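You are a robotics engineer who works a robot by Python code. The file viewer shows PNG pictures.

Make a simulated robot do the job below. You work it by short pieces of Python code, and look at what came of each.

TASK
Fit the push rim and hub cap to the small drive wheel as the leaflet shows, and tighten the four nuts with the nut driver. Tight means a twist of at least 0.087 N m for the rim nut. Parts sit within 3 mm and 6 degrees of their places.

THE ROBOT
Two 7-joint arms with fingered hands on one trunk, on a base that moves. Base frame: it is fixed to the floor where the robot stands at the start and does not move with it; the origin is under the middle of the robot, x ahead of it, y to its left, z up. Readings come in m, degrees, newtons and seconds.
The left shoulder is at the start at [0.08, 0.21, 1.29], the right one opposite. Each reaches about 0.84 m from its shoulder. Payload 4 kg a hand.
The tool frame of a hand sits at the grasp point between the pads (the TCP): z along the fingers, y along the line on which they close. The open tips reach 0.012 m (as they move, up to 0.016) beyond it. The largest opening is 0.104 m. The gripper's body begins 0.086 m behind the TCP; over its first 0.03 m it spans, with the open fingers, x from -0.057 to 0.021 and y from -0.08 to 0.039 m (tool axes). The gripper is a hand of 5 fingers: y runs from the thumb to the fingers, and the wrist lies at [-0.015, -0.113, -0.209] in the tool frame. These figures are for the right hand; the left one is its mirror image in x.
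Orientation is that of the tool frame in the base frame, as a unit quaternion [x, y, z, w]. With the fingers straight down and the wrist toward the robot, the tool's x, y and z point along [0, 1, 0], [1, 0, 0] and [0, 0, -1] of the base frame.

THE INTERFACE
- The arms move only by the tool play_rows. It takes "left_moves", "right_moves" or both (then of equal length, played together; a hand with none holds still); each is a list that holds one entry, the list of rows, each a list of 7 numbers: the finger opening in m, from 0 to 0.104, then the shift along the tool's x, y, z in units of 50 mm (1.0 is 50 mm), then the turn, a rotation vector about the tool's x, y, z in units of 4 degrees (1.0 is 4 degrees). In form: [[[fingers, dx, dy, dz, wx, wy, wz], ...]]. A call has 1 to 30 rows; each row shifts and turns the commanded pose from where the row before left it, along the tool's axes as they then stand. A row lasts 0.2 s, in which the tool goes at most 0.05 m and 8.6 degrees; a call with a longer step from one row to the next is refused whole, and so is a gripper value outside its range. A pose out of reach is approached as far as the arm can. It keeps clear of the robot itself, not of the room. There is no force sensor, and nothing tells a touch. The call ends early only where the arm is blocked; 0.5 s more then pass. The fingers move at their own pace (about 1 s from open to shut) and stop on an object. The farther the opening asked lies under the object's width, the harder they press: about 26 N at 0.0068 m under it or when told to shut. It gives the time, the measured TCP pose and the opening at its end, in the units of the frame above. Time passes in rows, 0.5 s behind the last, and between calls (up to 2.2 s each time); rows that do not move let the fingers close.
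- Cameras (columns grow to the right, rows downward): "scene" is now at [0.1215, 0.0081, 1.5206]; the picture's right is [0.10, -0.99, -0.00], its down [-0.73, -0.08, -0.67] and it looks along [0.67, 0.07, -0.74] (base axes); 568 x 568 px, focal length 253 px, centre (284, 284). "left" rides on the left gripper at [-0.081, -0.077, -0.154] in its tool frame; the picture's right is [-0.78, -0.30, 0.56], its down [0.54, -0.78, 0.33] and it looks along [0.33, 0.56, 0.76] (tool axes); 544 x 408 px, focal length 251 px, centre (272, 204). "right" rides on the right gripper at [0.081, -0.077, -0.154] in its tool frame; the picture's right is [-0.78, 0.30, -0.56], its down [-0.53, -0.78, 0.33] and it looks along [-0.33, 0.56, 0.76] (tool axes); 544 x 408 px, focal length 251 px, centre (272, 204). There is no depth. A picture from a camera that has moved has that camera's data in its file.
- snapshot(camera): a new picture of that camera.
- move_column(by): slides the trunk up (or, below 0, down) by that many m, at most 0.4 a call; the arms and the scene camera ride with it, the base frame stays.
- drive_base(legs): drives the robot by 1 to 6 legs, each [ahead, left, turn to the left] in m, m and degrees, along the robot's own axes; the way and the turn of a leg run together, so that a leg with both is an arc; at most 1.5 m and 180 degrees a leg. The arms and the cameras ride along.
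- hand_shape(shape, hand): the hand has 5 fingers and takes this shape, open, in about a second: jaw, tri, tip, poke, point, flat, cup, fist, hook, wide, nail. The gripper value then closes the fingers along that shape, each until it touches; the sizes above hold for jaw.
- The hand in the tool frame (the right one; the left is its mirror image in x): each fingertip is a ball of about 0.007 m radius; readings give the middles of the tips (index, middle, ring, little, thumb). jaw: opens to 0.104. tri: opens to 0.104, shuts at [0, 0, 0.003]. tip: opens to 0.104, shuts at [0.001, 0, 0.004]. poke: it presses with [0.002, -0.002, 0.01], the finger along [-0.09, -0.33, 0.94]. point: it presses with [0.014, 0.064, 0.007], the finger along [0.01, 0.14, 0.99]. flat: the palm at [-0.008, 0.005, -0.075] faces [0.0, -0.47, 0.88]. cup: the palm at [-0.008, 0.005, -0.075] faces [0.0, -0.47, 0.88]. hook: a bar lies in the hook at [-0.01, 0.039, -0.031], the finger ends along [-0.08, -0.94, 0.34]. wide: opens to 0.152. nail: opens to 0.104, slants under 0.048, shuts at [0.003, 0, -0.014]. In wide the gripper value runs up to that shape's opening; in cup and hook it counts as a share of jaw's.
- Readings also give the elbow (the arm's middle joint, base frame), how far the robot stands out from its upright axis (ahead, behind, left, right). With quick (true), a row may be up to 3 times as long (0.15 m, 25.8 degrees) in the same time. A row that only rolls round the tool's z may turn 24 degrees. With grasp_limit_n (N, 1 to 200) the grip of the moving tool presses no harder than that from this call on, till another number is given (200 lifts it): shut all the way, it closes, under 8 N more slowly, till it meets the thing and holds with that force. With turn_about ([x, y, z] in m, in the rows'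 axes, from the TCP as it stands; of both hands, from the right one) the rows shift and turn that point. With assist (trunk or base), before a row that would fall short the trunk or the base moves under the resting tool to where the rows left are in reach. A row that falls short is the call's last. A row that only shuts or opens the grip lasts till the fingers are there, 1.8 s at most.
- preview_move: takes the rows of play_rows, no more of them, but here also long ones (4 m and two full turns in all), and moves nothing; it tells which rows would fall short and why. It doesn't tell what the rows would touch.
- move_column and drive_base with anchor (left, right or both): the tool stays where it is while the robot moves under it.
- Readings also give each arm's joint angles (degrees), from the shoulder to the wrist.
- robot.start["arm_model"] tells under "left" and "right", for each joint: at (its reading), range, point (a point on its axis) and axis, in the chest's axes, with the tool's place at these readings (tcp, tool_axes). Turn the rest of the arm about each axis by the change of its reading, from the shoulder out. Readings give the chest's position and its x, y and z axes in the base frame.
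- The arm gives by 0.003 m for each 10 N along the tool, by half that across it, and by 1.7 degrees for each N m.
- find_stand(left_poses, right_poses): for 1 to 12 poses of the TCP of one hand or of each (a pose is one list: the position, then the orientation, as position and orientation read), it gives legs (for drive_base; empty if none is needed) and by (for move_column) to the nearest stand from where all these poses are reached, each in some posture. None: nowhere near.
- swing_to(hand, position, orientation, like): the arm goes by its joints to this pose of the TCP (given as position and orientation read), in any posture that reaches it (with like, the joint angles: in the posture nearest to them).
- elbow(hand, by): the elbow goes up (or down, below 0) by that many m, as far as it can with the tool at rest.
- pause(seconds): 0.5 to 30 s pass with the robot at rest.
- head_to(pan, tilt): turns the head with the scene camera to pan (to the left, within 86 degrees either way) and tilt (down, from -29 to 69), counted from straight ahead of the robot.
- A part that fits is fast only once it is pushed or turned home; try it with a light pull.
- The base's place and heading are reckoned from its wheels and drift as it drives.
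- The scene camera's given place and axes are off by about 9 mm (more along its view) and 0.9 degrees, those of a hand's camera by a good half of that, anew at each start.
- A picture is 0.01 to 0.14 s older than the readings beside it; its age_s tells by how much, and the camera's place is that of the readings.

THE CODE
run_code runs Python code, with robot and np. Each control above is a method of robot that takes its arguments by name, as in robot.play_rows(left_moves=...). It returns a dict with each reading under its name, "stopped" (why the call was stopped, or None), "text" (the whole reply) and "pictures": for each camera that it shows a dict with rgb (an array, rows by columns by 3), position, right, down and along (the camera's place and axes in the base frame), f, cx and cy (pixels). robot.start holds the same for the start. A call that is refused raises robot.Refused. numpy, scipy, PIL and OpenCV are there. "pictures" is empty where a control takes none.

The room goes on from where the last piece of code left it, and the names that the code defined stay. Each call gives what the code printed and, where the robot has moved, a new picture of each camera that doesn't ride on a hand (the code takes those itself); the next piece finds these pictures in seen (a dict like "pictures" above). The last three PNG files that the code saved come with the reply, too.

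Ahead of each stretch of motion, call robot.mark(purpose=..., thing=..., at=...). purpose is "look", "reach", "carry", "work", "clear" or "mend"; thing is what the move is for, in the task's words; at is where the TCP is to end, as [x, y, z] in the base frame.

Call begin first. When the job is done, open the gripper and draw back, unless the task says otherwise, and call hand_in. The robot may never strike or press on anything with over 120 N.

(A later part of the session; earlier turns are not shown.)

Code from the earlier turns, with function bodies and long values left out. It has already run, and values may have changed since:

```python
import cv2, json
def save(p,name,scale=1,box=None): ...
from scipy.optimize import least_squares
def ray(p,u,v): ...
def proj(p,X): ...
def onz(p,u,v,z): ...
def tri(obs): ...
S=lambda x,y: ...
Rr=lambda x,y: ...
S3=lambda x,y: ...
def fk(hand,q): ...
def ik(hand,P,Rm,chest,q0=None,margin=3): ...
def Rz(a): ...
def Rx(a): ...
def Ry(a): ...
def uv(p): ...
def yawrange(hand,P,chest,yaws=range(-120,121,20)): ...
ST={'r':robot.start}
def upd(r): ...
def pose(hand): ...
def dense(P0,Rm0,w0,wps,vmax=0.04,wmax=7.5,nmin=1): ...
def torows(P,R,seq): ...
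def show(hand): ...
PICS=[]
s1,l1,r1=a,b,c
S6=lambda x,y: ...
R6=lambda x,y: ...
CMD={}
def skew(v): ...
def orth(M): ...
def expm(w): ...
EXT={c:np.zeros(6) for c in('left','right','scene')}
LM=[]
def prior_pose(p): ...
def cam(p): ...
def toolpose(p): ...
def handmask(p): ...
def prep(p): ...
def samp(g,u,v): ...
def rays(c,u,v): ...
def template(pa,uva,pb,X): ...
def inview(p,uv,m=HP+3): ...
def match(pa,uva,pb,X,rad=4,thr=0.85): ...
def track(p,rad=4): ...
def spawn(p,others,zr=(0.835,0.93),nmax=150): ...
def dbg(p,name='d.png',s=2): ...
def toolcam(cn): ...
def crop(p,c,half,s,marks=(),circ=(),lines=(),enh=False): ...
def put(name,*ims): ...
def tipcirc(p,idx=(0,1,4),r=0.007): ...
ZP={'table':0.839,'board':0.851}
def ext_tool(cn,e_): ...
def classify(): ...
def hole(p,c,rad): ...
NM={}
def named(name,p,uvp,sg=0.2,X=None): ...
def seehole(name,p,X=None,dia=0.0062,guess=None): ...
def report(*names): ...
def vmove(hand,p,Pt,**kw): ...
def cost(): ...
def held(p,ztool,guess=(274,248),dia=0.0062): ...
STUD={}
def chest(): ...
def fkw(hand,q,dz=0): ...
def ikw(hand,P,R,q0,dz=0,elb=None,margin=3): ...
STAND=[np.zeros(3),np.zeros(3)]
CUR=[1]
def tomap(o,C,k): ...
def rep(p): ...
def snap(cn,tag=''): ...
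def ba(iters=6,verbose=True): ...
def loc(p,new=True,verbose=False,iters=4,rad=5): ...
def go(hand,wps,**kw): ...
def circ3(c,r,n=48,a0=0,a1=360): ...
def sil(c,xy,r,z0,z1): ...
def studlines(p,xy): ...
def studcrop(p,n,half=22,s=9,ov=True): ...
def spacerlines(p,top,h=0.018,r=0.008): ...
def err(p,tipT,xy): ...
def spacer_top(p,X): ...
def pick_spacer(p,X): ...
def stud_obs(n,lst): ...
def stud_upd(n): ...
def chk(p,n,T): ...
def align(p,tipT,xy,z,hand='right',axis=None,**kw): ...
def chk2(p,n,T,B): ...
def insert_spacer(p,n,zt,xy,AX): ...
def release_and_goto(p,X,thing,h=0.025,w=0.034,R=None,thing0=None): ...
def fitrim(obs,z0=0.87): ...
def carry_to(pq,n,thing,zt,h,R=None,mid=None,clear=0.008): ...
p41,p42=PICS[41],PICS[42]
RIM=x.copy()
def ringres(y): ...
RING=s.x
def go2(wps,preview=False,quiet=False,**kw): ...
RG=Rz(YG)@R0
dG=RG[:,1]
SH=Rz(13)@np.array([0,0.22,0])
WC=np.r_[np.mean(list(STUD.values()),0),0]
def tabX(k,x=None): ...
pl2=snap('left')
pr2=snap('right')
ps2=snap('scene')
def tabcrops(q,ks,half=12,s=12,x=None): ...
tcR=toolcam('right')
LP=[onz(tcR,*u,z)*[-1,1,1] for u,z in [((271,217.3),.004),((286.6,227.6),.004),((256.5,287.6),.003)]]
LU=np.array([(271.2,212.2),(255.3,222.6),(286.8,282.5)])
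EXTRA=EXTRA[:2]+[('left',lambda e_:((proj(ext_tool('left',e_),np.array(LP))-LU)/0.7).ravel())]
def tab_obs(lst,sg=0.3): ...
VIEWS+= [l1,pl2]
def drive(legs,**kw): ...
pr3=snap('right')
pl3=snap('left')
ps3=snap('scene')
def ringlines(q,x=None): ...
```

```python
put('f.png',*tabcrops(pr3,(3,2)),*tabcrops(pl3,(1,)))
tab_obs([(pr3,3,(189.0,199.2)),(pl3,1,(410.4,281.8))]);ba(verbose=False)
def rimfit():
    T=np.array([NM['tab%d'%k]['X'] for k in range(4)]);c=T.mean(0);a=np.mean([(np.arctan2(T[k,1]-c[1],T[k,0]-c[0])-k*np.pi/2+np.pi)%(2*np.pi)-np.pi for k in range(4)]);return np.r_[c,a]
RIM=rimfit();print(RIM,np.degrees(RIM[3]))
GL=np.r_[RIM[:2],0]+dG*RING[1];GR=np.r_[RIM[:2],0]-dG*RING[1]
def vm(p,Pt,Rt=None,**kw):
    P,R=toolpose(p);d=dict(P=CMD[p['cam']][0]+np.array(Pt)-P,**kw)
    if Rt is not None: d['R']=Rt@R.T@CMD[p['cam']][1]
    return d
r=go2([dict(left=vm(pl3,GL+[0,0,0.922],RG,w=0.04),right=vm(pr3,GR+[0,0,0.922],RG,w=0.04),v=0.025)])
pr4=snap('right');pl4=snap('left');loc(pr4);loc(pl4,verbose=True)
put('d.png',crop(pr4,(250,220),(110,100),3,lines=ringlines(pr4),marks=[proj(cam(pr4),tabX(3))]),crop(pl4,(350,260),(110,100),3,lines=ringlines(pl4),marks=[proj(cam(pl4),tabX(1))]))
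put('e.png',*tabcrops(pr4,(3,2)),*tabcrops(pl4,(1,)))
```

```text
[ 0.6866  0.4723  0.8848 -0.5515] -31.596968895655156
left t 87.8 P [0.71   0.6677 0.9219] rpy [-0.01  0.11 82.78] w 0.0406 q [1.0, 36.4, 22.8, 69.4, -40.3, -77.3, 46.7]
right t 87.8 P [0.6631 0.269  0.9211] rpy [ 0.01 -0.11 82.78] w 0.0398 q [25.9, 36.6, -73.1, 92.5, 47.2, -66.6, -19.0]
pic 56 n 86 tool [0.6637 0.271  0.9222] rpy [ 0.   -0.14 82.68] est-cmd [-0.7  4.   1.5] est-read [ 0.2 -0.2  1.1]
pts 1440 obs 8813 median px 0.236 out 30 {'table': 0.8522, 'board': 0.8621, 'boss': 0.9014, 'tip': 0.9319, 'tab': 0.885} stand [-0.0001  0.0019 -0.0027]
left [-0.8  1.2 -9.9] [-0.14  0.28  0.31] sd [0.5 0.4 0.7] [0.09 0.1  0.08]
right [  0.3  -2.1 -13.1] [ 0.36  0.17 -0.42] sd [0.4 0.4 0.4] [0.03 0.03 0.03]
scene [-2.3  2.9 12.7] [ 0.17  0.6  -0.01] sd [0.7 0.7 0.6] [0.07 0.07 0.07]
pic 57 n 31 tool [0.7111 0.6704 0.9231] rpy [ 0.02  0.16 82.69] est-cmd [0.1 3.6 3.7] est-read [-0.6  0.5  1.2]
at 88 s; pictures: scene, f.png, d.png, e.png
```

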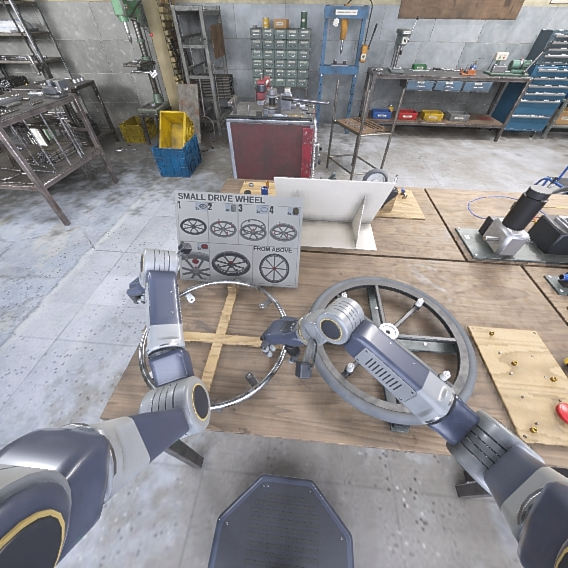

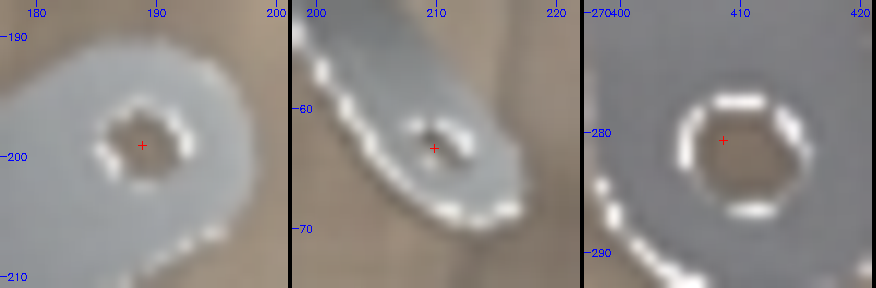

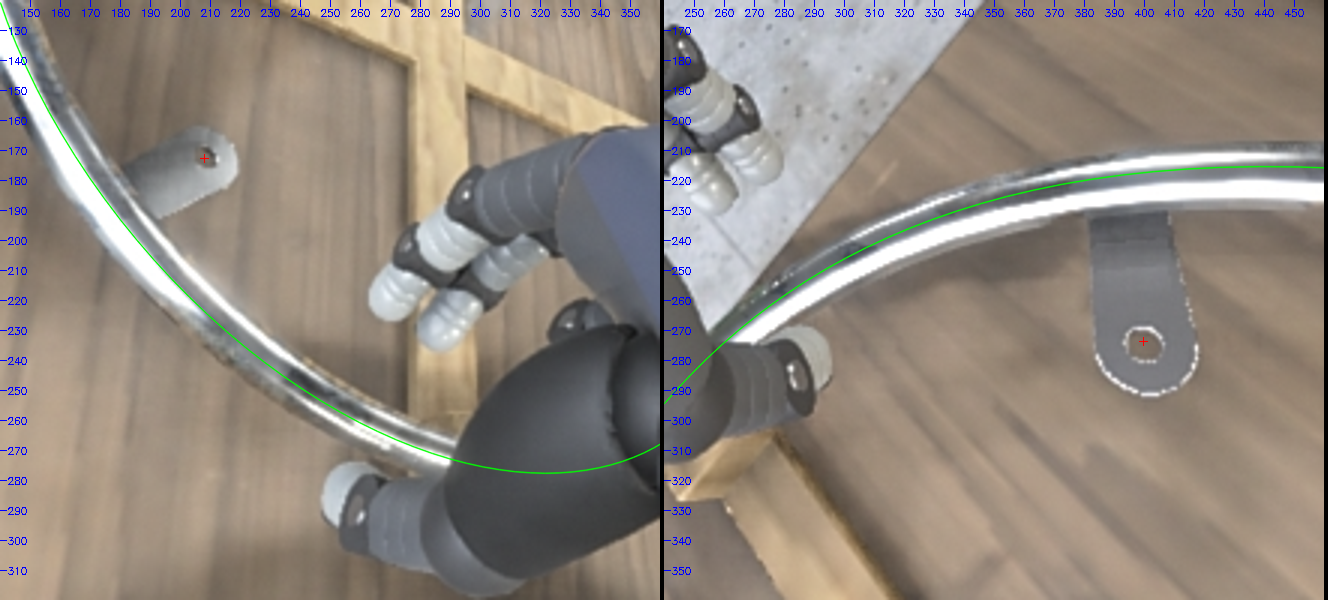

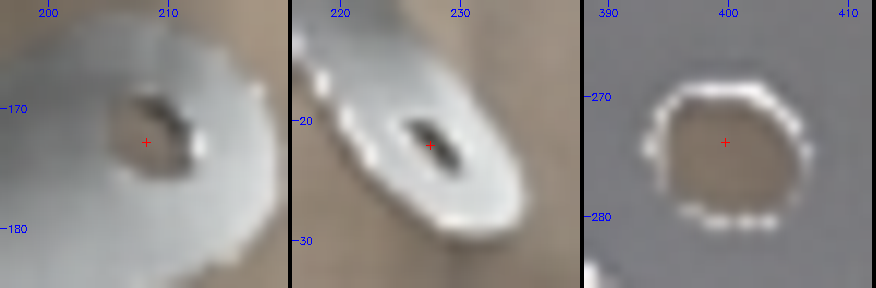

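```python
tab_obs([(pr4,3,(208.7,172.3)),(pr4,2,(227.7,22.2)),(pl4,1,(399.9,274.9))],0.2);ba();report('tab1','tab3');RIM=rimfit();print(RIM)
GL=np.r_[RIM[:2],0]+dG*RING[1];GR=np.r_[RIM[:2],0]-dG*RING[1];ZG=RIM[2]+0.0075
r=go2([dict(left=vm(pl4,GL+[0,0,ZG],RG),right=vm(pr4,GR+[0,0,ZG],RG),v=0.012)])
pr5=snap('right');pl5=snap('left');a=loc(pr5,new=False);b=loc(pl5,new=False)
print(RG.T@(GR+[0,0,ZG]-a[0]),RG.T@(GL+[0,0,ZG]-b[0]))
put('d.png',crop(pr5,(250,220),(110,100),3,lines=ringlines(pr5),marks=[proj(cam(pr5),tabX(3))]),crop(pl5,(330,250),(110,100),3,lines=ringlines(pl5),marks=[proj(cam(pl5),tabX(1))]))
put('e.png',*tabcrops(pr5,(3,2)),*tabcrops(pl5,(1,)))
```

```text
pts 1437 obs 8798 median px 0.229 out 40 {'table': 0.8522, 'board': 0.8621, 'boss': 0.9014, 'tip': 0.9319, 'tab': 0.8851} stand [-0.0001  0.0019 -0.0027]
left [-0.8  1.2 -9.9] [-0.14  0.29  0.3 ] sd [0.5 0.4 0.7] [0.09 0.1  0.08]
right [  0.3  -2.1 -13.1] [ 0.35  0.17 -0.42] sd [0.4 0.4 0.4] [0.03 0.03 0.03]
scene [-2.3  2.9 12.7] [ 0.17  0.6  -0.01] sd [0.7 0.7 0.6] [0.07 0.07 0.07]
tab1 [0.7713 0.6101 0.8851] {51: [0.09, -0.01], 52: [0.34, -0.12], 3: [0.16, -0.33], 50: [0.05, 0.15], 54: [-0.14, -0.07], 57: [-0.02, 0.02]}
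tab3 [0.6015 0.3343 0.885 ] {42: [0.03, -0.35], 41: [0.14, 0.05], 2: [0.21, 0.19], 51: [0.02, -0.2], 3: [0.04, -0.1], 53: [0.16, -0.21], 56: [-0.2, 0.15]}
[ 0.6863  0.4721  0.8851 -0.5514]
left t 89.0 P [0.7087 0.6686 0.8916] rpy [ 0.25 -0.33 83.35] w 0.0406 q [1.3, 34.8, 22.7, 65.3, -41.2, -73.0, 50.5]
right t 89.0 P [0.6597 0.2725 0.8942] rpy [ 0.01 -0.11 83.23] w 0.0398 q [26.7, 34.5, -75.8, 89.3, 46.4, -62.3, -21.4]
pic 58 n 135 tool [0.66   0.2734 0.8936] rpy [ 0.04 -0.08 83.19] est-cmd [-2.5  4.8  2.6] est-read [-0.4 -1.2 -0.6]
pic 59 n 94 tool [0.7104 0.6711 0.8925] rpy [ 0.26 -0.32 83.23] est-cmd [-0.2  3.1  3.6] est-read [-0.   0.5  0.9]
[-0.0019 -0.0005  0.001 ] [-0.0003  0.0006 -0.0001]
at 89 s; pictures: scene, d.png, e.png
```

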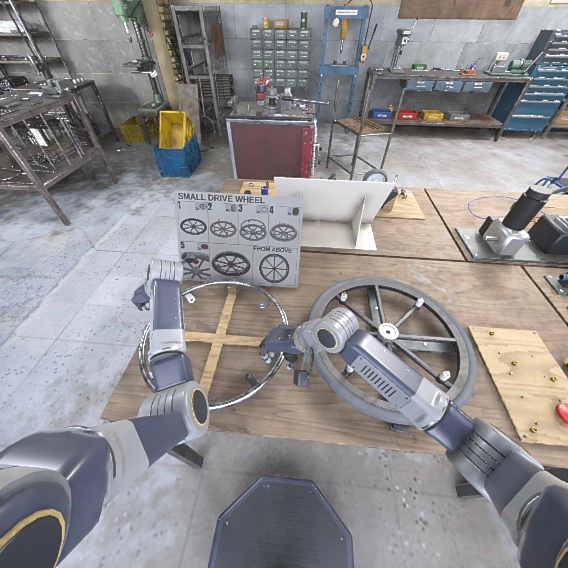

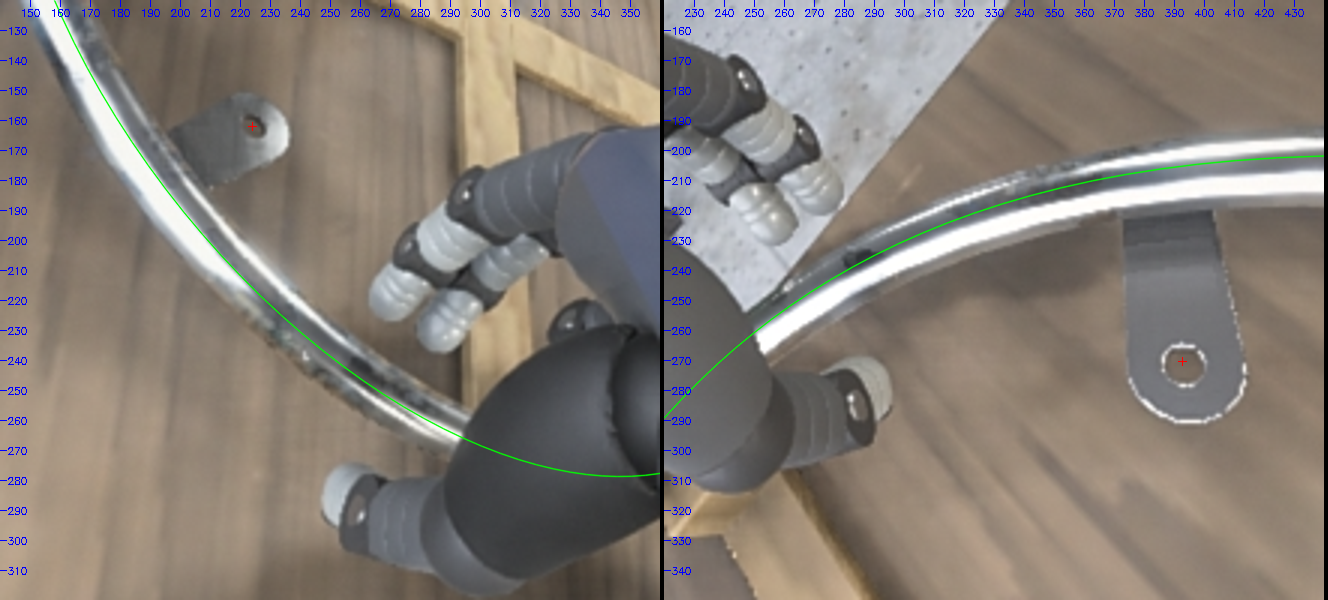

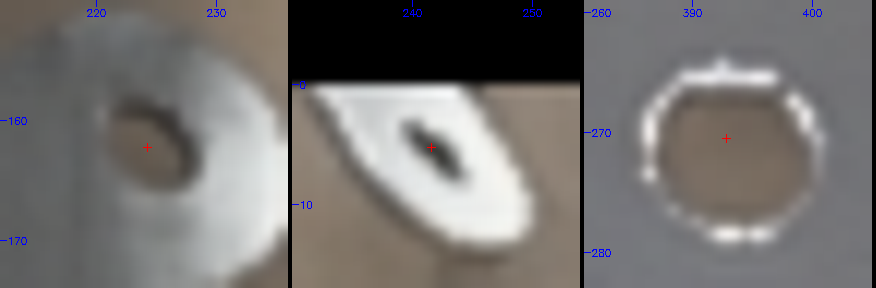

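```python
tab_obs([(pr5,3,(224.6,162.0)),(pr5,2,(241.7,5.6)),(pl5,1,(393.4,271.7))],0.2);ba(verbose=False)
Pr,Rr_=toolpose(pr5);Pl,Rl_=toolpose(pl5)
TR0={k:Rr_.T@(NM['tab%d'%k]['X']-Pr) for k in range(4)};TL0={k:Rl_.T@(NM['tab%d'%k]['X']-Pl) for k in range(4)};print(TR0,TL0)
r=go2([dict(left=dict(w=0.0),right=dict(w=0.0),n=1)],grasp_limit_n=18)
pr6=snap('right');pl6=snap('left')
robot.mark(purpose='carry',thing='push rim',at=list(WC-dG*RING[1]+[0,0,0.93]))
up=lambda dz:dict(left=dict(P=CMD['left'][0]+[0,0,dz]),right=dict(P=CMD['right'][0]+[0,0,dz]))
r=go2([dict(up(0.006),n=1),dict(up(0.02),n=1)])
pr7=snap('right');pl7=snap('left');print(r['left_fingertips'],r['right_fingertips'])
def heldtabs(q,T,ks,half=12,s=10):
    tc=toolcam(q['cam']);return [crop(q,proj(tc,T[k]),half,s,marks=[proj(tc,T[k])]) for k in ks]
put('e.png',*heldtabs(pr6,TR0,(3,2,1)),*heldtabs(pl6,TL0,(1,)));put('f.png',*heldtabs(pr7,TR0,(3,2,1)),*heldtabs(pl7,TL0,(1,)))
put('d.png',crop(pr7,(250,200),(110,120),3),crop(pl7,(330,230),(110,120),3))
```

```text
{0: array([-0.1492,  0.1325,  0.0085]), 1: array([-0.0705,  0.3474,  0.009 ]), 2: array([0.1445, 0.268 , 0.0089]), 3: array([0.0654, 0.0535, 0.0088])} {0: array([-0.1462, -0.2685,  0.0051]), 1: array([-0.0676, -0.0536,  0.0068]), 2: array([ 0.1475, -0.1329,  0.0073]), 3: array([ 0.0685, -0.3474,  0.0059])}
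left t 90.9 P [0.7082 0.6706 0.8921] rpy [ 0.25 -0.33 83.35] w 0.0117 q [1.3, 34.8, 22.7, 65.3, -41.2, -73.0, 50.4]
right t 90.9 P [0.6594 0.2727 0.8938] rpy [ 0.01 -0.11 83.23] w 0.0119 q [26.7, 34.4, -75.8, 89.3, 46.4, -62.3, -21.4]
left t 92.0 P [0.7082 0.6714 0.9134] rpy [ 0.25 -0.33 83.35] w 0.0091 q [1.2, 35.8, 22.6, 68.0, -41.0, -75.9, 48.3]
right t 92.0 P [0.6588 0.2712 0.9133] rpy [ 0.    0.   83.23] w 0.0113 q [25.9, 36.1, -74.5, 91.7, 46.9, -65.1, -19.3]
[[-0.0081, 0.01, 0.0034], [0.0095, 0.008, 0.0044], [0.0247, -0.0065, -0.0641], [0.0371, -0.0055, -0.0681], [-0.0006, -0.0162, 0.0022]] [[0.0095, 0.0121, 0.0036], [-0.0082, 0.0129, 0.0036], [-0.0249, -0.005, -0.0655], [-0.0366, -0.0062, -0.07], [-0.0004, -0.0145, 0.0039]]
at 92 s; pictures: scene, e.png, f.png, d.png
```

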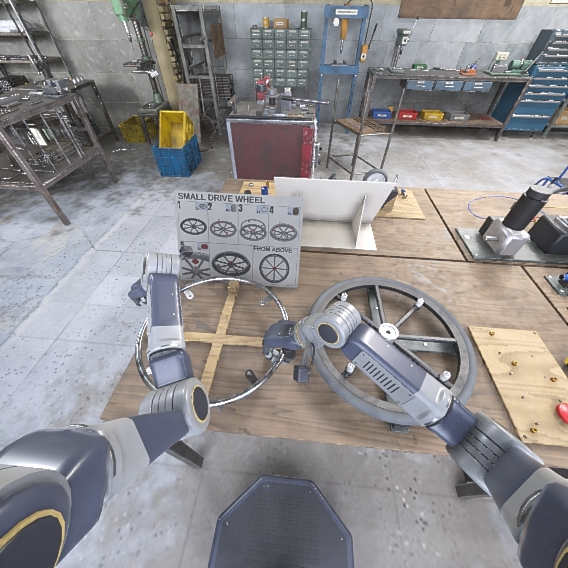

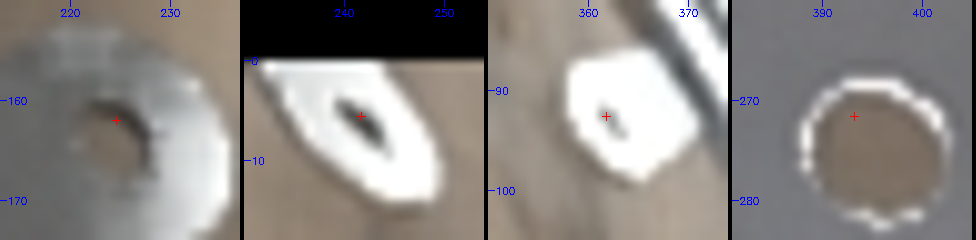

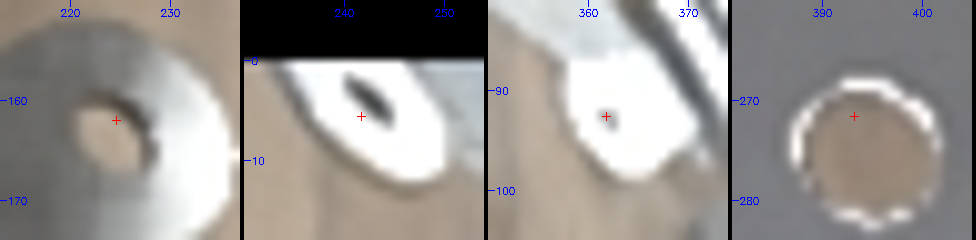

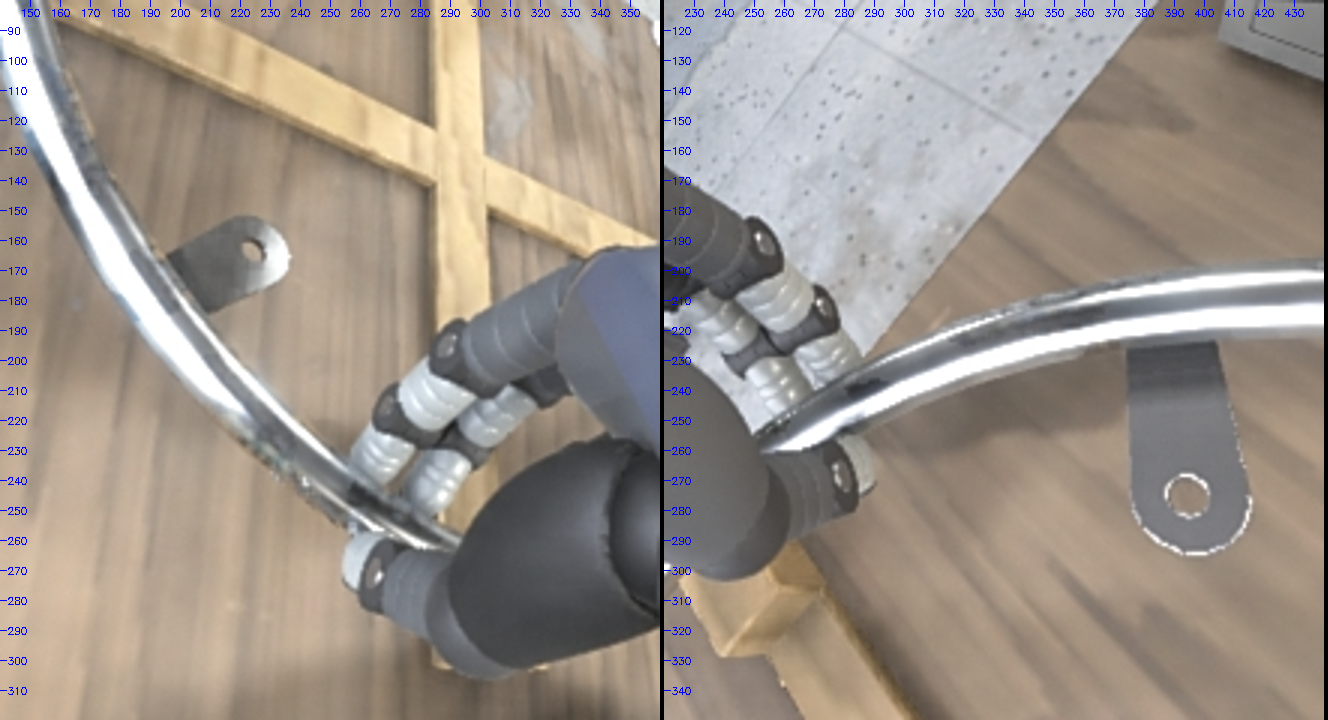

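```python
for L in LM:
    if not L.get('name') and L['X'][2]>0.872 and np.linalg.norm(L['X'][:2]-RIM[:2])<0.222: L['dead']=True
    if not L.get('name') and L['X'][2]>0.865 and 0.26<-L['X'][1]<0.44 and L['X'][0]>0.8: L['dead']=True
D=WC-np.r_[RIM[:2],0]+SH;print(D)
def both(d,**k): return dict(left=dict(P=CMD['left'][0]+d),right=dict(P=CMD['right'][0]+d),**k)
wps=[both(np.array([0,0,0.025]),n=1),both(D*0.08+[0,0,0.05],n=1),both(D*0.25+[0,0,0.06],n=2),both(D*0.9+[0,0,0.06],v=0.035),both(D+[0,0,0.06],n=2)]
r=go2(wps,preview=True)
if 'every row is in reach' in r['text']:
    r=go2(wps);print(r['left_elbow'],r['right_elbow'])
    q=snap('right');ql=snap('left');put('f.png',*heldtabs(q,TR0,(3,2,1)),*heldtabs(ql,TL0,(1,)))
```

```text
[ 0.095 -0.244  0.   ]
11 every row is in reach
left fingertips at the last pose, as now bent (base frame): [[0.812, 0.435, 0.968], [0.795, 0.435, 0.968], [0.778, 0.422, 1.036], [0.766, 0.424, 1.041], [0.801, 0.41, 0.968]]
right fingertips at the last pose, as now bent (base frame): [[0.746, 0.04, 0.968], [0.764, 0.039, 0.969], [0.778, 0.02, 1.037], [0.79, 0.017, 1.042], [0.752, 0.014, 0.969]]
left t 94.7 P [0.8033 0.4217 0.9736] rpy [ 0.25 -0.33 83.35] w 0.0082 q [-25.0, 47.4, 14.1, 60.0, -48.1, -98.4, 74.3]
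right t 94.7 P [0.7538 0.0245 0.9745] rpy [ 0.01 -0.11 83.23] w 0.011 q [61.0, 43.4, -65.0, 92.0, 72.0, -87.2, -54.2]
[0.4897, 0.3064, 1.0798] [0.5032, -0.2194, 1.0762]
at 95 s; pictures: scene, f.png
```

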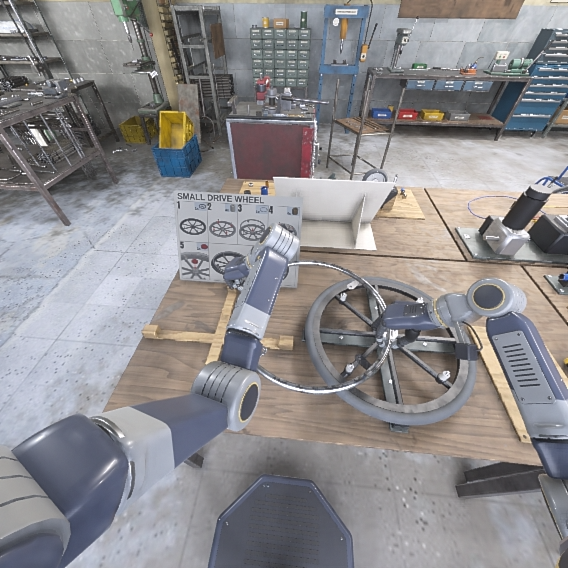

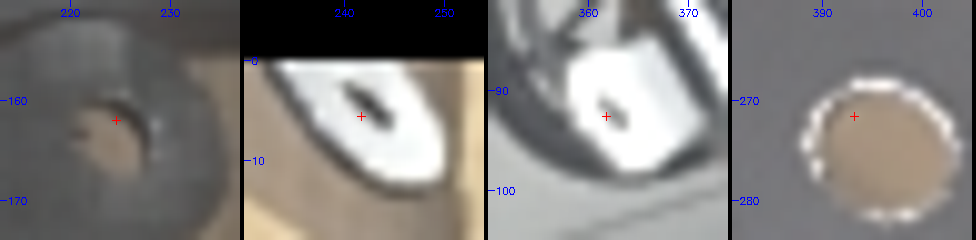

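```python
r=drive([[0,-0.22,0]]);show('left');show('right')
qr=snap('right');ql=snap('left');qs=snap('scene')
def maskring(q,cen,z):
    prep(q);c=cam(q) if 'est' in q else dict(position=prior_pose(q)[0],right=prior_pose(q)[1][:,0],down=prior_pose(q)[1][:,1],along=prior_pose(q)[1][:,2],f=q['f'],cx=q['cx'],cy=q['cy'])
    pts=[(X,0.012) for X in circ3([cen[0],cen[1],z+0.007],0.201,240)]
    for k in range(4):
        a=RIM[3]+k*np.pi/2
        pts+=[(np.array([cen[0]+r_*np.cos(a),cen[1]+r_*np.sin(a),z]),0.014) for r_ in(0.1625,0.175,0.19)]
    for X,r_ in pts:
        d=(X-c['position'])@c['along']
        if d>0.04:
            u=proj(c,X)
            if abs(u).max()<2000: cv2.circle(q['mask'],(int(u[0]),int(u[1])),int(r_*250/d)+6,0,-1)
for q in(qr,ql,qs): maskring(q,WC,0.9655)
loc(qs,new=False,rad=6);loc(qr,rad=7);loc(ql,rad=7,verbose=True)
dbg(qr,'d.png');dbg(ql,'e.png');put('f.png',*heldtabs(qr,TR0,(3,2,1)),*heldtabs(ql,TL0,(1,)))
```

```text
[0.3087, -0.09, 13.1] None
left t 96.3 P [0.8552 0.207  0.9719] rpy [ 0.25 -0.33 83.46] w 0.0082 q [-24.7, 47.2, 14.2, 60.3, -48.0, -98.3, 74.0]
right t 96.3 P [ 0.8061 -0.1919  0.9718] rpy [ 0.01 -0.23 83.23] w 0.0109 q [60.8, 43.4, -65.2, 92.3, 71.7, -87.1, -53.7]
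pic 66 n 150 tool [ 0.8056 -0.1931  0.972 ] rpy [ 0.07 -0.18 83.2 ] est-cmd [-0.2  0.6  0.9] est-read [ 0.2 -0.   0.2]
pts 1493 obs 9549 median px 0.249 out 25 {'table': 0.8522, 'board': 0.8621, 'boss': 0.9014, 'tip': 0.9319, 'tab': 0.885} stand [-0.0003 -0.0009 -0.0014]
left [-1.1  0.8 -9.3] [-0.28  0.37  0.28] sd [0.4 0.4 0.7] [0.08 0.08 0.07]
right [  0.3  -2.1 -13.1] [ 0.34  0.17 -0.43] sd [0.4 0.3 0.4] [0.03 0.03 0.03]
scene [-2.3  2.5 12.7] [ 0.14  0.61 -0.  ] sd [0.6 0.7 0.6] [0.06 0.06 0.06]
pic 67 n 44 tool [0.8554 0.2054 0.9742] rpy [ 0.17 -0.28 83.44] est-cmd [ 1.4 -0.4  5.2] est-read [ 0.2 -0.6  2.3]
at 96 s; pictures: scene, d.png, e.png, f.png
```

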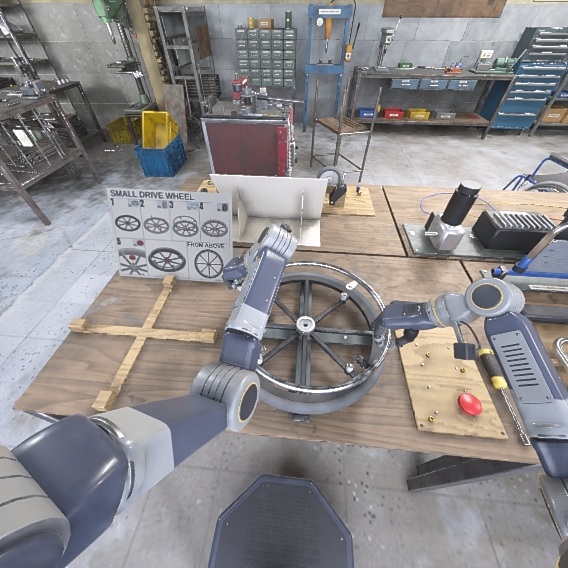

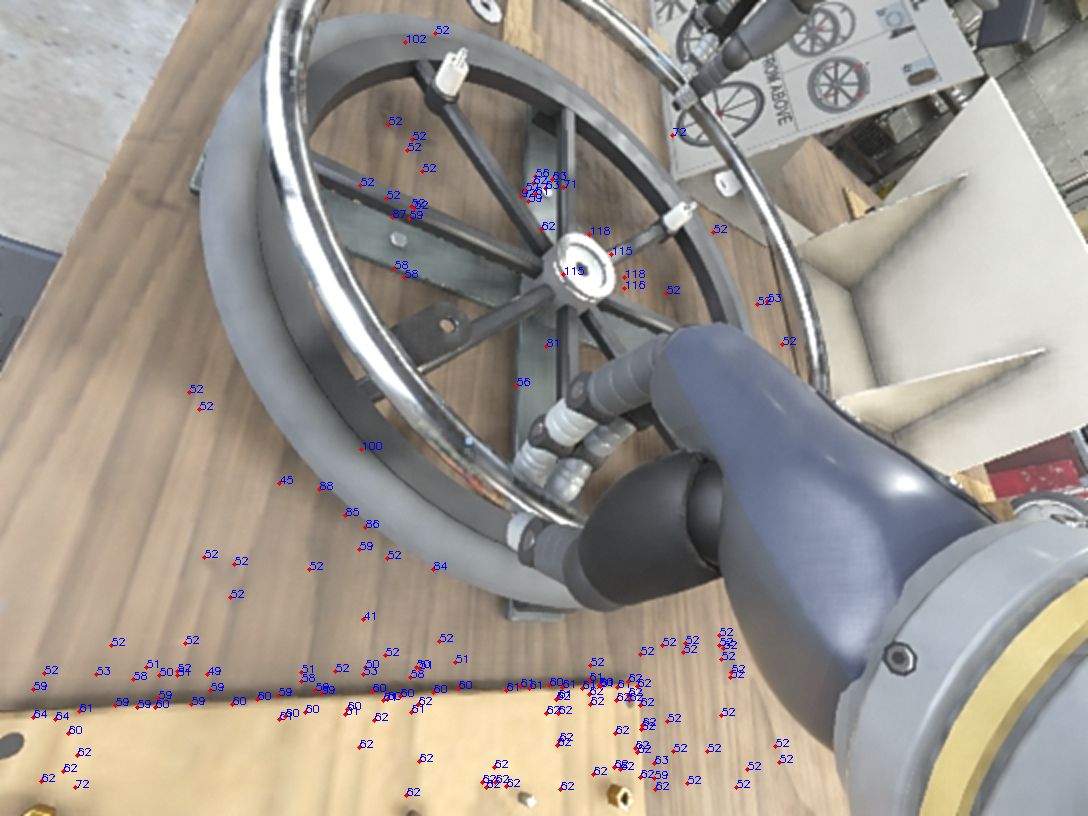

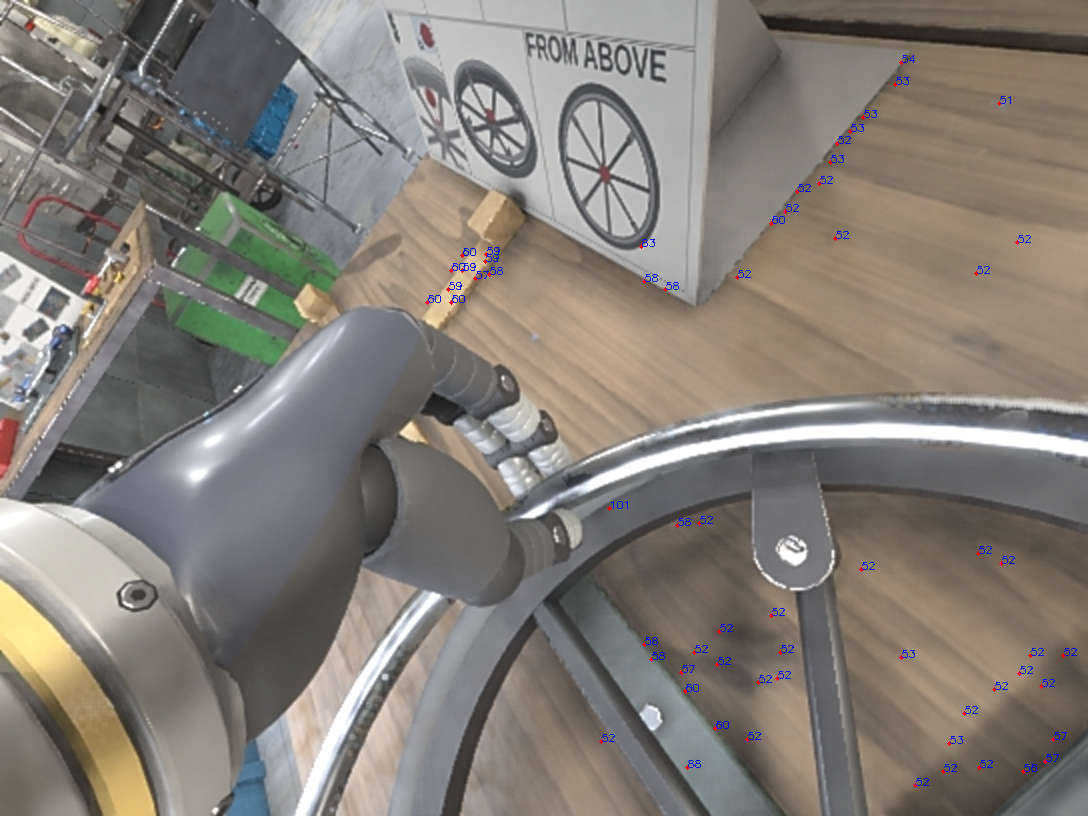

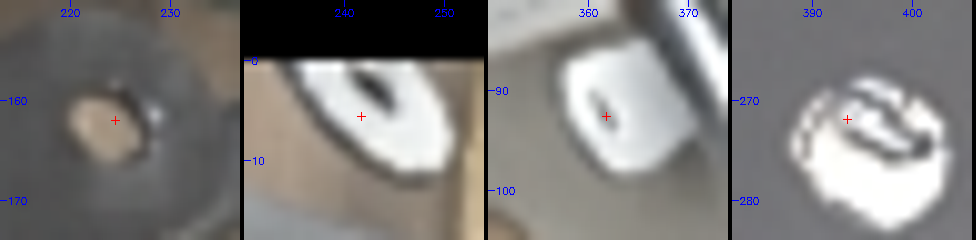

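```python
SN=['FR','FL','NL','NR']
def rimholes(y):
    a=y[5]+np.arange(4)*np.pi/2;Lc=0.1625*np.stack([np.cos(a),np.sin(a),0*a],1)
    return y[:3]+Lc@expm([y[3],y[4],0]).T
def fitheld(obs,qr,ql):
    Pr,Pl=toolpose(qr)[0],toolpose(ql)[0]
    def f(y):
        H=rimholes(y);o=[]
        for q,k,u,sg in obs: o+=list((proj(cam(q),H[k])-u)/sg)
        n=expm([y[3],y[4],0])[:,2]
        o+=[((Pr-y[:3])@n-0.0078)/0.001,((Pl-y[:3])@n-0.0062)/0.0015]
        return o
    s=least_squares(f,np.r_[WC[:2],Pr[2]-0.008,0,0,RIM[3]],x_scale=[1e-3]*3+[5e-3]*3);H=rimholes(s.x)
    print('res',np.round(s.fun,1),'tilt',np.degrees(s.x[3:5]).round(2))
    for k,n in enumerate(SN): print(n,'hole z %.4f'%H[k,2],'to go mm',np.round((STUD[n]-H[k,:2])*1000,1))
    return s.x
for n in SN: stud_upd(n)
y=fitheld([(qr,3,(224.2,162.4),.4),(qr,2,(242.7,2.9),.4),(qr,1,(361.5,92.0),.4),(ql,1,(395.7,275.1),.4)],qr,ql)
H=rimholes(y)
put('d.png',*[crop(qs,proj(cam(qs),H[k]),10,14,marks=[proj(cam(qs),H[k])]) for k in(0,3,2)])
put('e.png',studcrop(qr,'NL',16,10),studcrop(qr,'FL',16,10),studcrop(qr,'NR',16,10),studcrop(ql,'FL',16,10))
```

```text
bFR [ 0.9705 -0.0708  0.9019] {4: [0.06, 0.3], 5: [-0.32, 0.28], 15: [-0.35, 0.2], 16: [-0.39, 0.33], 32: [0.52, -0.79]}
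tFR [ 0.9708 -0.071   0.9319] {4: [0.21, -0.28], 5: [-0.13, -0.12], 15: [-0.02, 0.07], 16: [0.04, 0.31]}
bFL [0.9168 0.1518 0.9013] {24: [-0.12, -0.1], 25: [0.12, 0.05], 2: [0.13, 0.08]}
tFL [0.9159 0.1516 0.9319] {24: [-0.05, -0.02], 2: [0.3, -0.04]}
bNL [0.6932 0.0987 0.9014] {41: [-0.18, 0.25], 42: [0.13, -0.19]}
tNL [0.6934 0.0984 0.9319] {41: [0.0, -0.0]}
bNR [ 0.7472 -0.1246  0.901 ] {14: [0.12, 0.04], 15: [0.19, 0.02], 16: [0.27, 0.34], 4: [-0.54, 0.13], 17: [-0.06, -0.19], 18: [-0.02, -0.07]}
tNR [ 0.7468 -0.1243  0.9319] {14: [0.22, -0.16], 15: [0.19, -0.26], 4: [-0.04, 0.11], 19: [-0.19, 0.15]}
res [ 0.   0.3 -1.4 -1.   1.2  1.   0.1 -0.5 -0.1  1.3] tilt [0.36 0.87]
FR hole z 0.9625 to go mm [0.8 9.7]
FL hole z 0.9647 to go mm [0.1 8.9]
NL hole z 0.9677 to go mm [0.5 9.5]
NR hole z 0.9655 to go mm [0.6 9.9]
at 96 s; pictures: d.png, e.png
```

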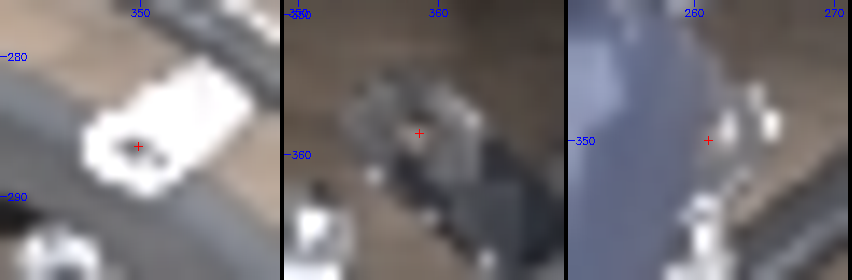

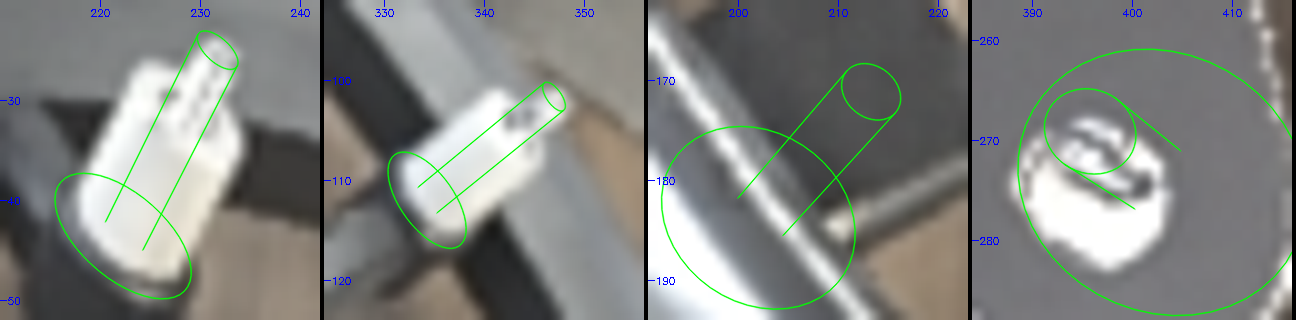

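```python
def rimmove(y,zhole,level=1.0,gain=1.0,**k):
    H=rimholes(y);S_=np.array([STUD[n] for n in SN]);c=H.mean(0)
    dxy=(S_.mean(0)-c[:2])*gain;a=H[:,:2]-c[:2];b=S_-S_.mean(0);yaw=np.sum(a[:,0]*b[:,1]-a[:,1]*b[:,0])/np.sum(a*a)*gain
    Q=expm([0,0,yaw])@expm(-level*np.array([y[3],y[4],0]));t=np.r_[dxy,zhole-c[2]];out={}
    print('move',np.round(t*1000,1),'yaw',np.degrees(yaw).round(2))
    for h,sg in(('left',1),('right',-1)):
        arm=sg*dG*0.201+[0,0,0.007];out[h]=dict(P=CMD[h][0]+t+Q@arm-arm,R=Q@CMD[h][1])
    return dict(out,**k)
r=go2([rimmove(y,0.942,n=3)])
def rimsnap(z):
    qr=snap('right');ql=snap('left')
    for q in(qr,ql): maskring(q,WC,z)
    loc(qr,new=False);loc(ql,new=False);return qr,ql
qr,ql=rimsnap(0.942)
def rimview(qr,ql,half=14,s=11):
    tr,tl=toolcam('right'),toolcam('left')
    ims=[crop(qr,proj(tr,TR0[k]),half,s,lines=[proj(cam(qr),circ3(np.r_[STUD[SN[k]],ZP['tip']],0.003))]) for k in(3,1)]+[crop(qr,proj(tr,TR0[2])+[0,10],half,s,lines=[proj(cam(qr),circ3(np.r_[STUD['NL'],ZP['tip']],0.003))])]+[crop(ql,proj(tl,TL0[1])+[2,3],half,s,lines=[proj(cam(ql),circ3(np.r_[STUD['FL'],ZP['tip']],0.003))])]
    put('e.png',*ims)
    put('f.png',*[crop(qr,proj(tr,TR0[k]),half,s) for k in(3,1)],crop(qr,proj(tr,TR0[2])+[0,10],half,s),crop(ql,proj(tl,TL0[1])+[2,3],half,s))
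rimview(qr,ql)
```

```text
move [  0.5   9.5 -23.1] yaw 0.02
left t 98.0 P [0.8546 0.2198 0.9484] rpy [-0.57 -0.15 83.46] w 0.0082 q [-23.8, 45.1, 14.7, 59.2, -47.2, -94.6, 75.7]
right t 98.0 P [ 0.8067 -0.1793  0.9511] rpy [-0.59  0.31 83.35] w 0.0108 q [60.1, 40.9, -66.7, 90.8, 68.9, -84.3, -55.4]
pic 69 n 147 tool [ 0.8062 -0.1789  0.9513] rpy [-0.6   0.29 83.22] est-cmd [-0.1  5.3  2.5] est-read [0.1 1.4 0.2]
pic 70 n 56 tool [0.8548 0.2186 0.9505] rpy [-0.64  0.05 83.5 ] est-cmd [0.4 3.3 5.6] est-read [ 0.3 -0.1  2.1]
at 98 s; pictures: scene, e.png, f.png
```

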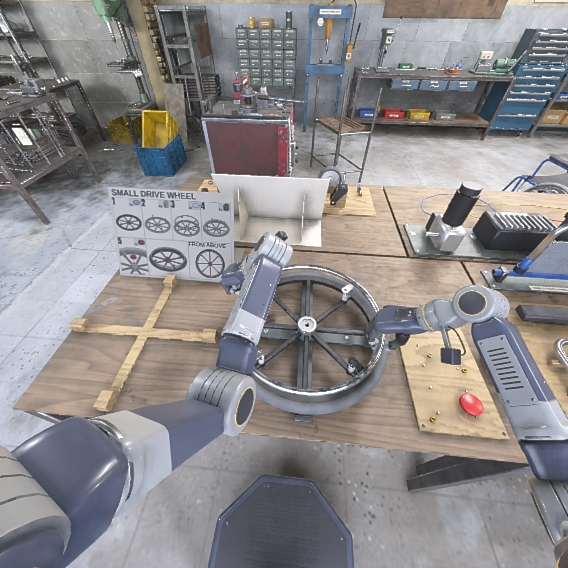

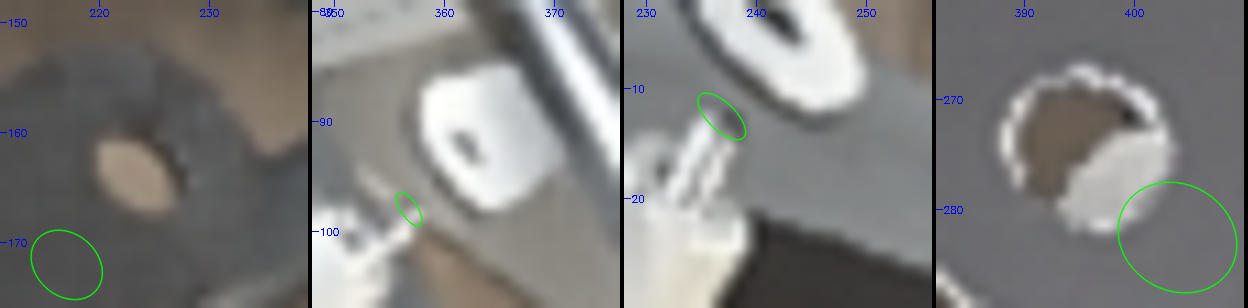

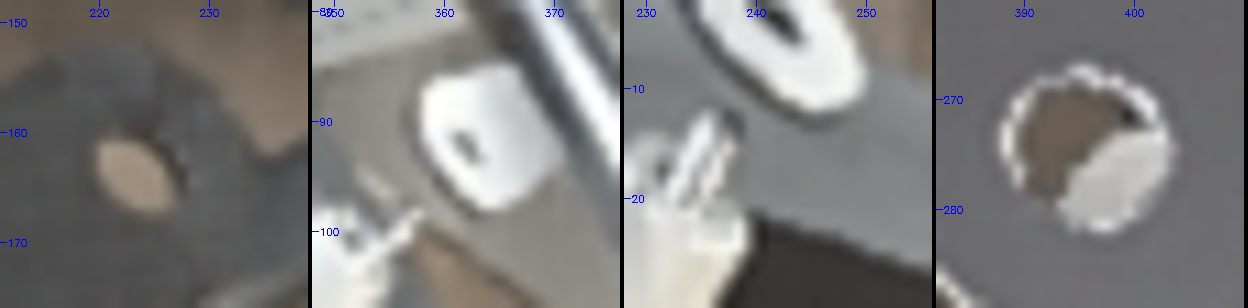

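```python
print(r['robot x, y, heading'],r['chest position'],r['chest axes'],PICS[66]['state']['chest position'],PICS[66]['state']['chest axes'])
for n in SN: STUD[n]=np.mean([NM[k+n]['X'][:2] for k in 'bt'],0)
y=fitheld([(qr,3,(224.0,163.3),.4),(qr,2,(242.6,3.6),.4),(qr,1,(362.2,92.5),.4),(ql,1,(395.8,274.6),.4)],qr,ql)
r=go2([rimmove(y,0.9385,level=0.7,n=2)])
qr,ql=rimsnap(0.9385);rimview(qr,ql)
```

```text
[0.3087, -0.09, 13.1] [0.3123, -0.0872, 1.2975] [[0.9739, 0.2272, -0.0033], [-0.2272, 0.9739, 0.0009], [0.0034, -0.0001, 1.0]] [0.3144, -0.0933, 1.2988] [[0.9739, 0.2272, -0.0033], [-0.2271, 0.9738, 0.0058], [0.0046, -0.0049, 1.0]]
res [-0.   0.4 -2.3 -1.5  0.2 -0.6  1.1 -0.9 -0.3  1.2] tilt [-0.19 -0.02]
FR hole z 0.9435 to go mm [ 0.1 -3.7]
FL hole z 0.9428 to go mm [-0.2 -4.6]
NL hole z 0.9429 to go mm [ 0.3 -3.5]
NR hole z 0.9436 to go mm [-0.1 -3.1]
move [ 0.  -3.7 -4.7] yaw -0.09
left t 98.7 P [0.8541 0.2148 0.9442] rpy [-0.57 -0.15 83.46] w 0.0077 q [-24.3, 44.7, 14.6, 58.8, -47.2, -94.4, 76.6]
right t 98.7 P [ 0.8059 -0.1823  0.9446] rpy [-0.7   0.19 83.23] w 0.0108 q [61.0, 40.2, -67.0, 90.4, 68.6, -84.1, -56.7]
pic 71 n 155 tool [ 0.8052 -0.1831  0.945 ] rpy [-0.61  0.25 83.21] est-cmd [-0.8  4.8  1.3] est-read [0.1 0.3 0.4]
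pic 72 n 59 tool [0.8541 0.2139 0.9457] rpy [-0.61 -0.03 83.47] est-cmd [-0.6  2.3  5. ] est-read [0.2 0.3 1.5]
at 99 s; pictures: scene, e.png, f.png
```

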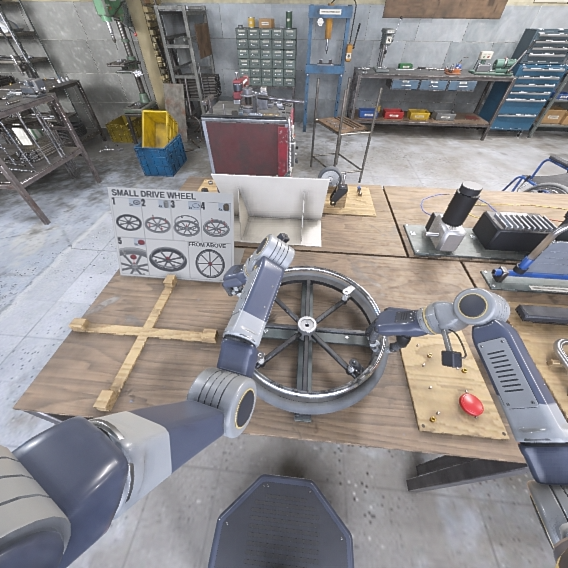

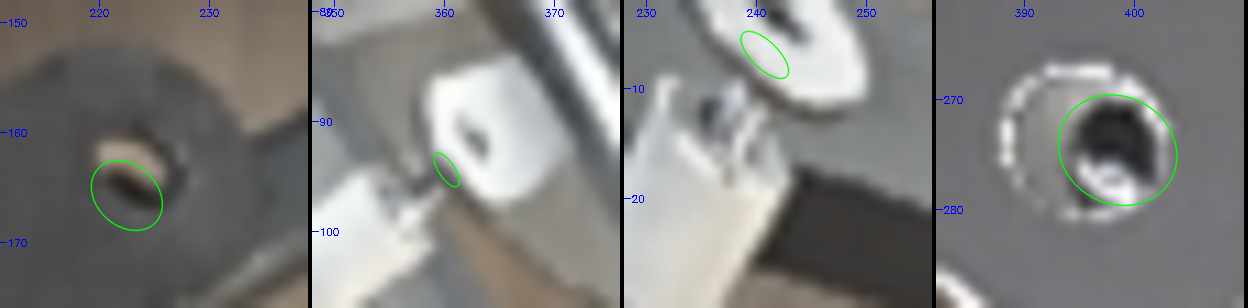

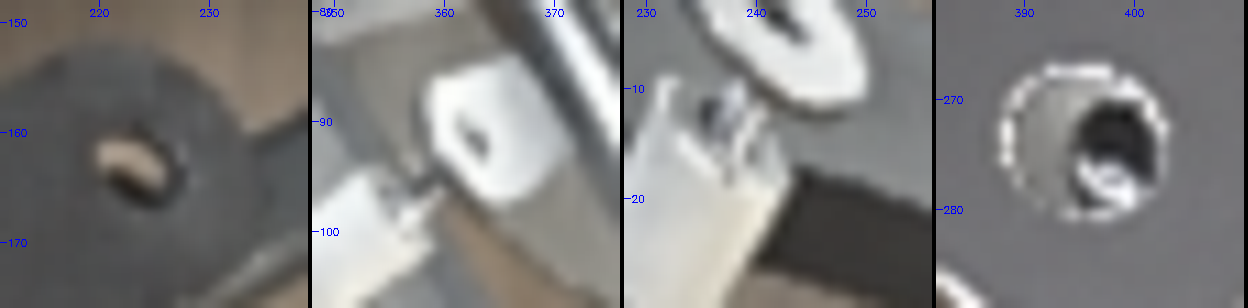

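```python
y=fitheld([(qr,3,(223.7,163.0),.4),(qr,2,(242.8,3.8),.4),(qr,1,(362.8,91.8),.4),(ql,1,(395.4,274.0),.4)],qr,ql)
m=rimmove(y,0.936,level=0.0,n=1);m2={h:dict(P=m[h]['P']+[0,0,-0.0065]) for h in('left','right')}
H=rimholes(y);e=np.array([STUD[n] for n in SN])-H[:,:2]
if abs(e).max()<0.002:
    r=go2([m,dict(m2,n=3)]);print(r['chest axes'])
    qr,ql=rimsnap(0.93);rimview(qr,ql)
```

```text
res [-0.1  0.5 -2.6 -1.7  0.7  0.   1.  -1.1 -0.4  1.3] tilt [-0.06 -0.43]
FR hole z 0.9387 to go mm [1.2 0.7]
FL hole z 0.9380 to go mm [ 0.5 -0.3]
NL hole z 0.9364 to go mm [1.  0.4]
NR hole z 0.9371 to go mm [1.1 0.8]
move [ 1.   0.4 -1.6] yaw 0.02
left t 99.8 P [0.8573 0.2155 0.9355] rpy [-0.57 -0.15 83.46] w 0.0077 q [-24.1, 44.6, 14.7, 57.3, -47.0, -93.1, 77.7]
right t 99.8 P [ 0.8058 -0.1812  0.938 ] rpy [-0.58  0.08 83.46] w 0.0108 q [61.3, 39.4, -67.5, 89.6, 68.1, -83.5, -57.7]
[[0.9739, 0.2272, -0.0033], [-0.2271, 0.9739, 0.0009], [0.0034, -0.0001, 1.0]]
pic 73 n 146 tool [ 0.8052 -0.1829  0.9372] rpy [-0.6   0.24 83.26] est-cmd [-1.8  4.6  1.6] est-read [ 0.2 -0.5 -0.8]
pic 74 n 56 tool [0.8561 0.2141 0.9364] rpy [-0.68 -0.05 83.4 ] est-cmd [0.5 2.1 3.7] est-read [-1.1 -0.3  0.9]
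at 100 s; pictures: scene, e.png, f.png
```

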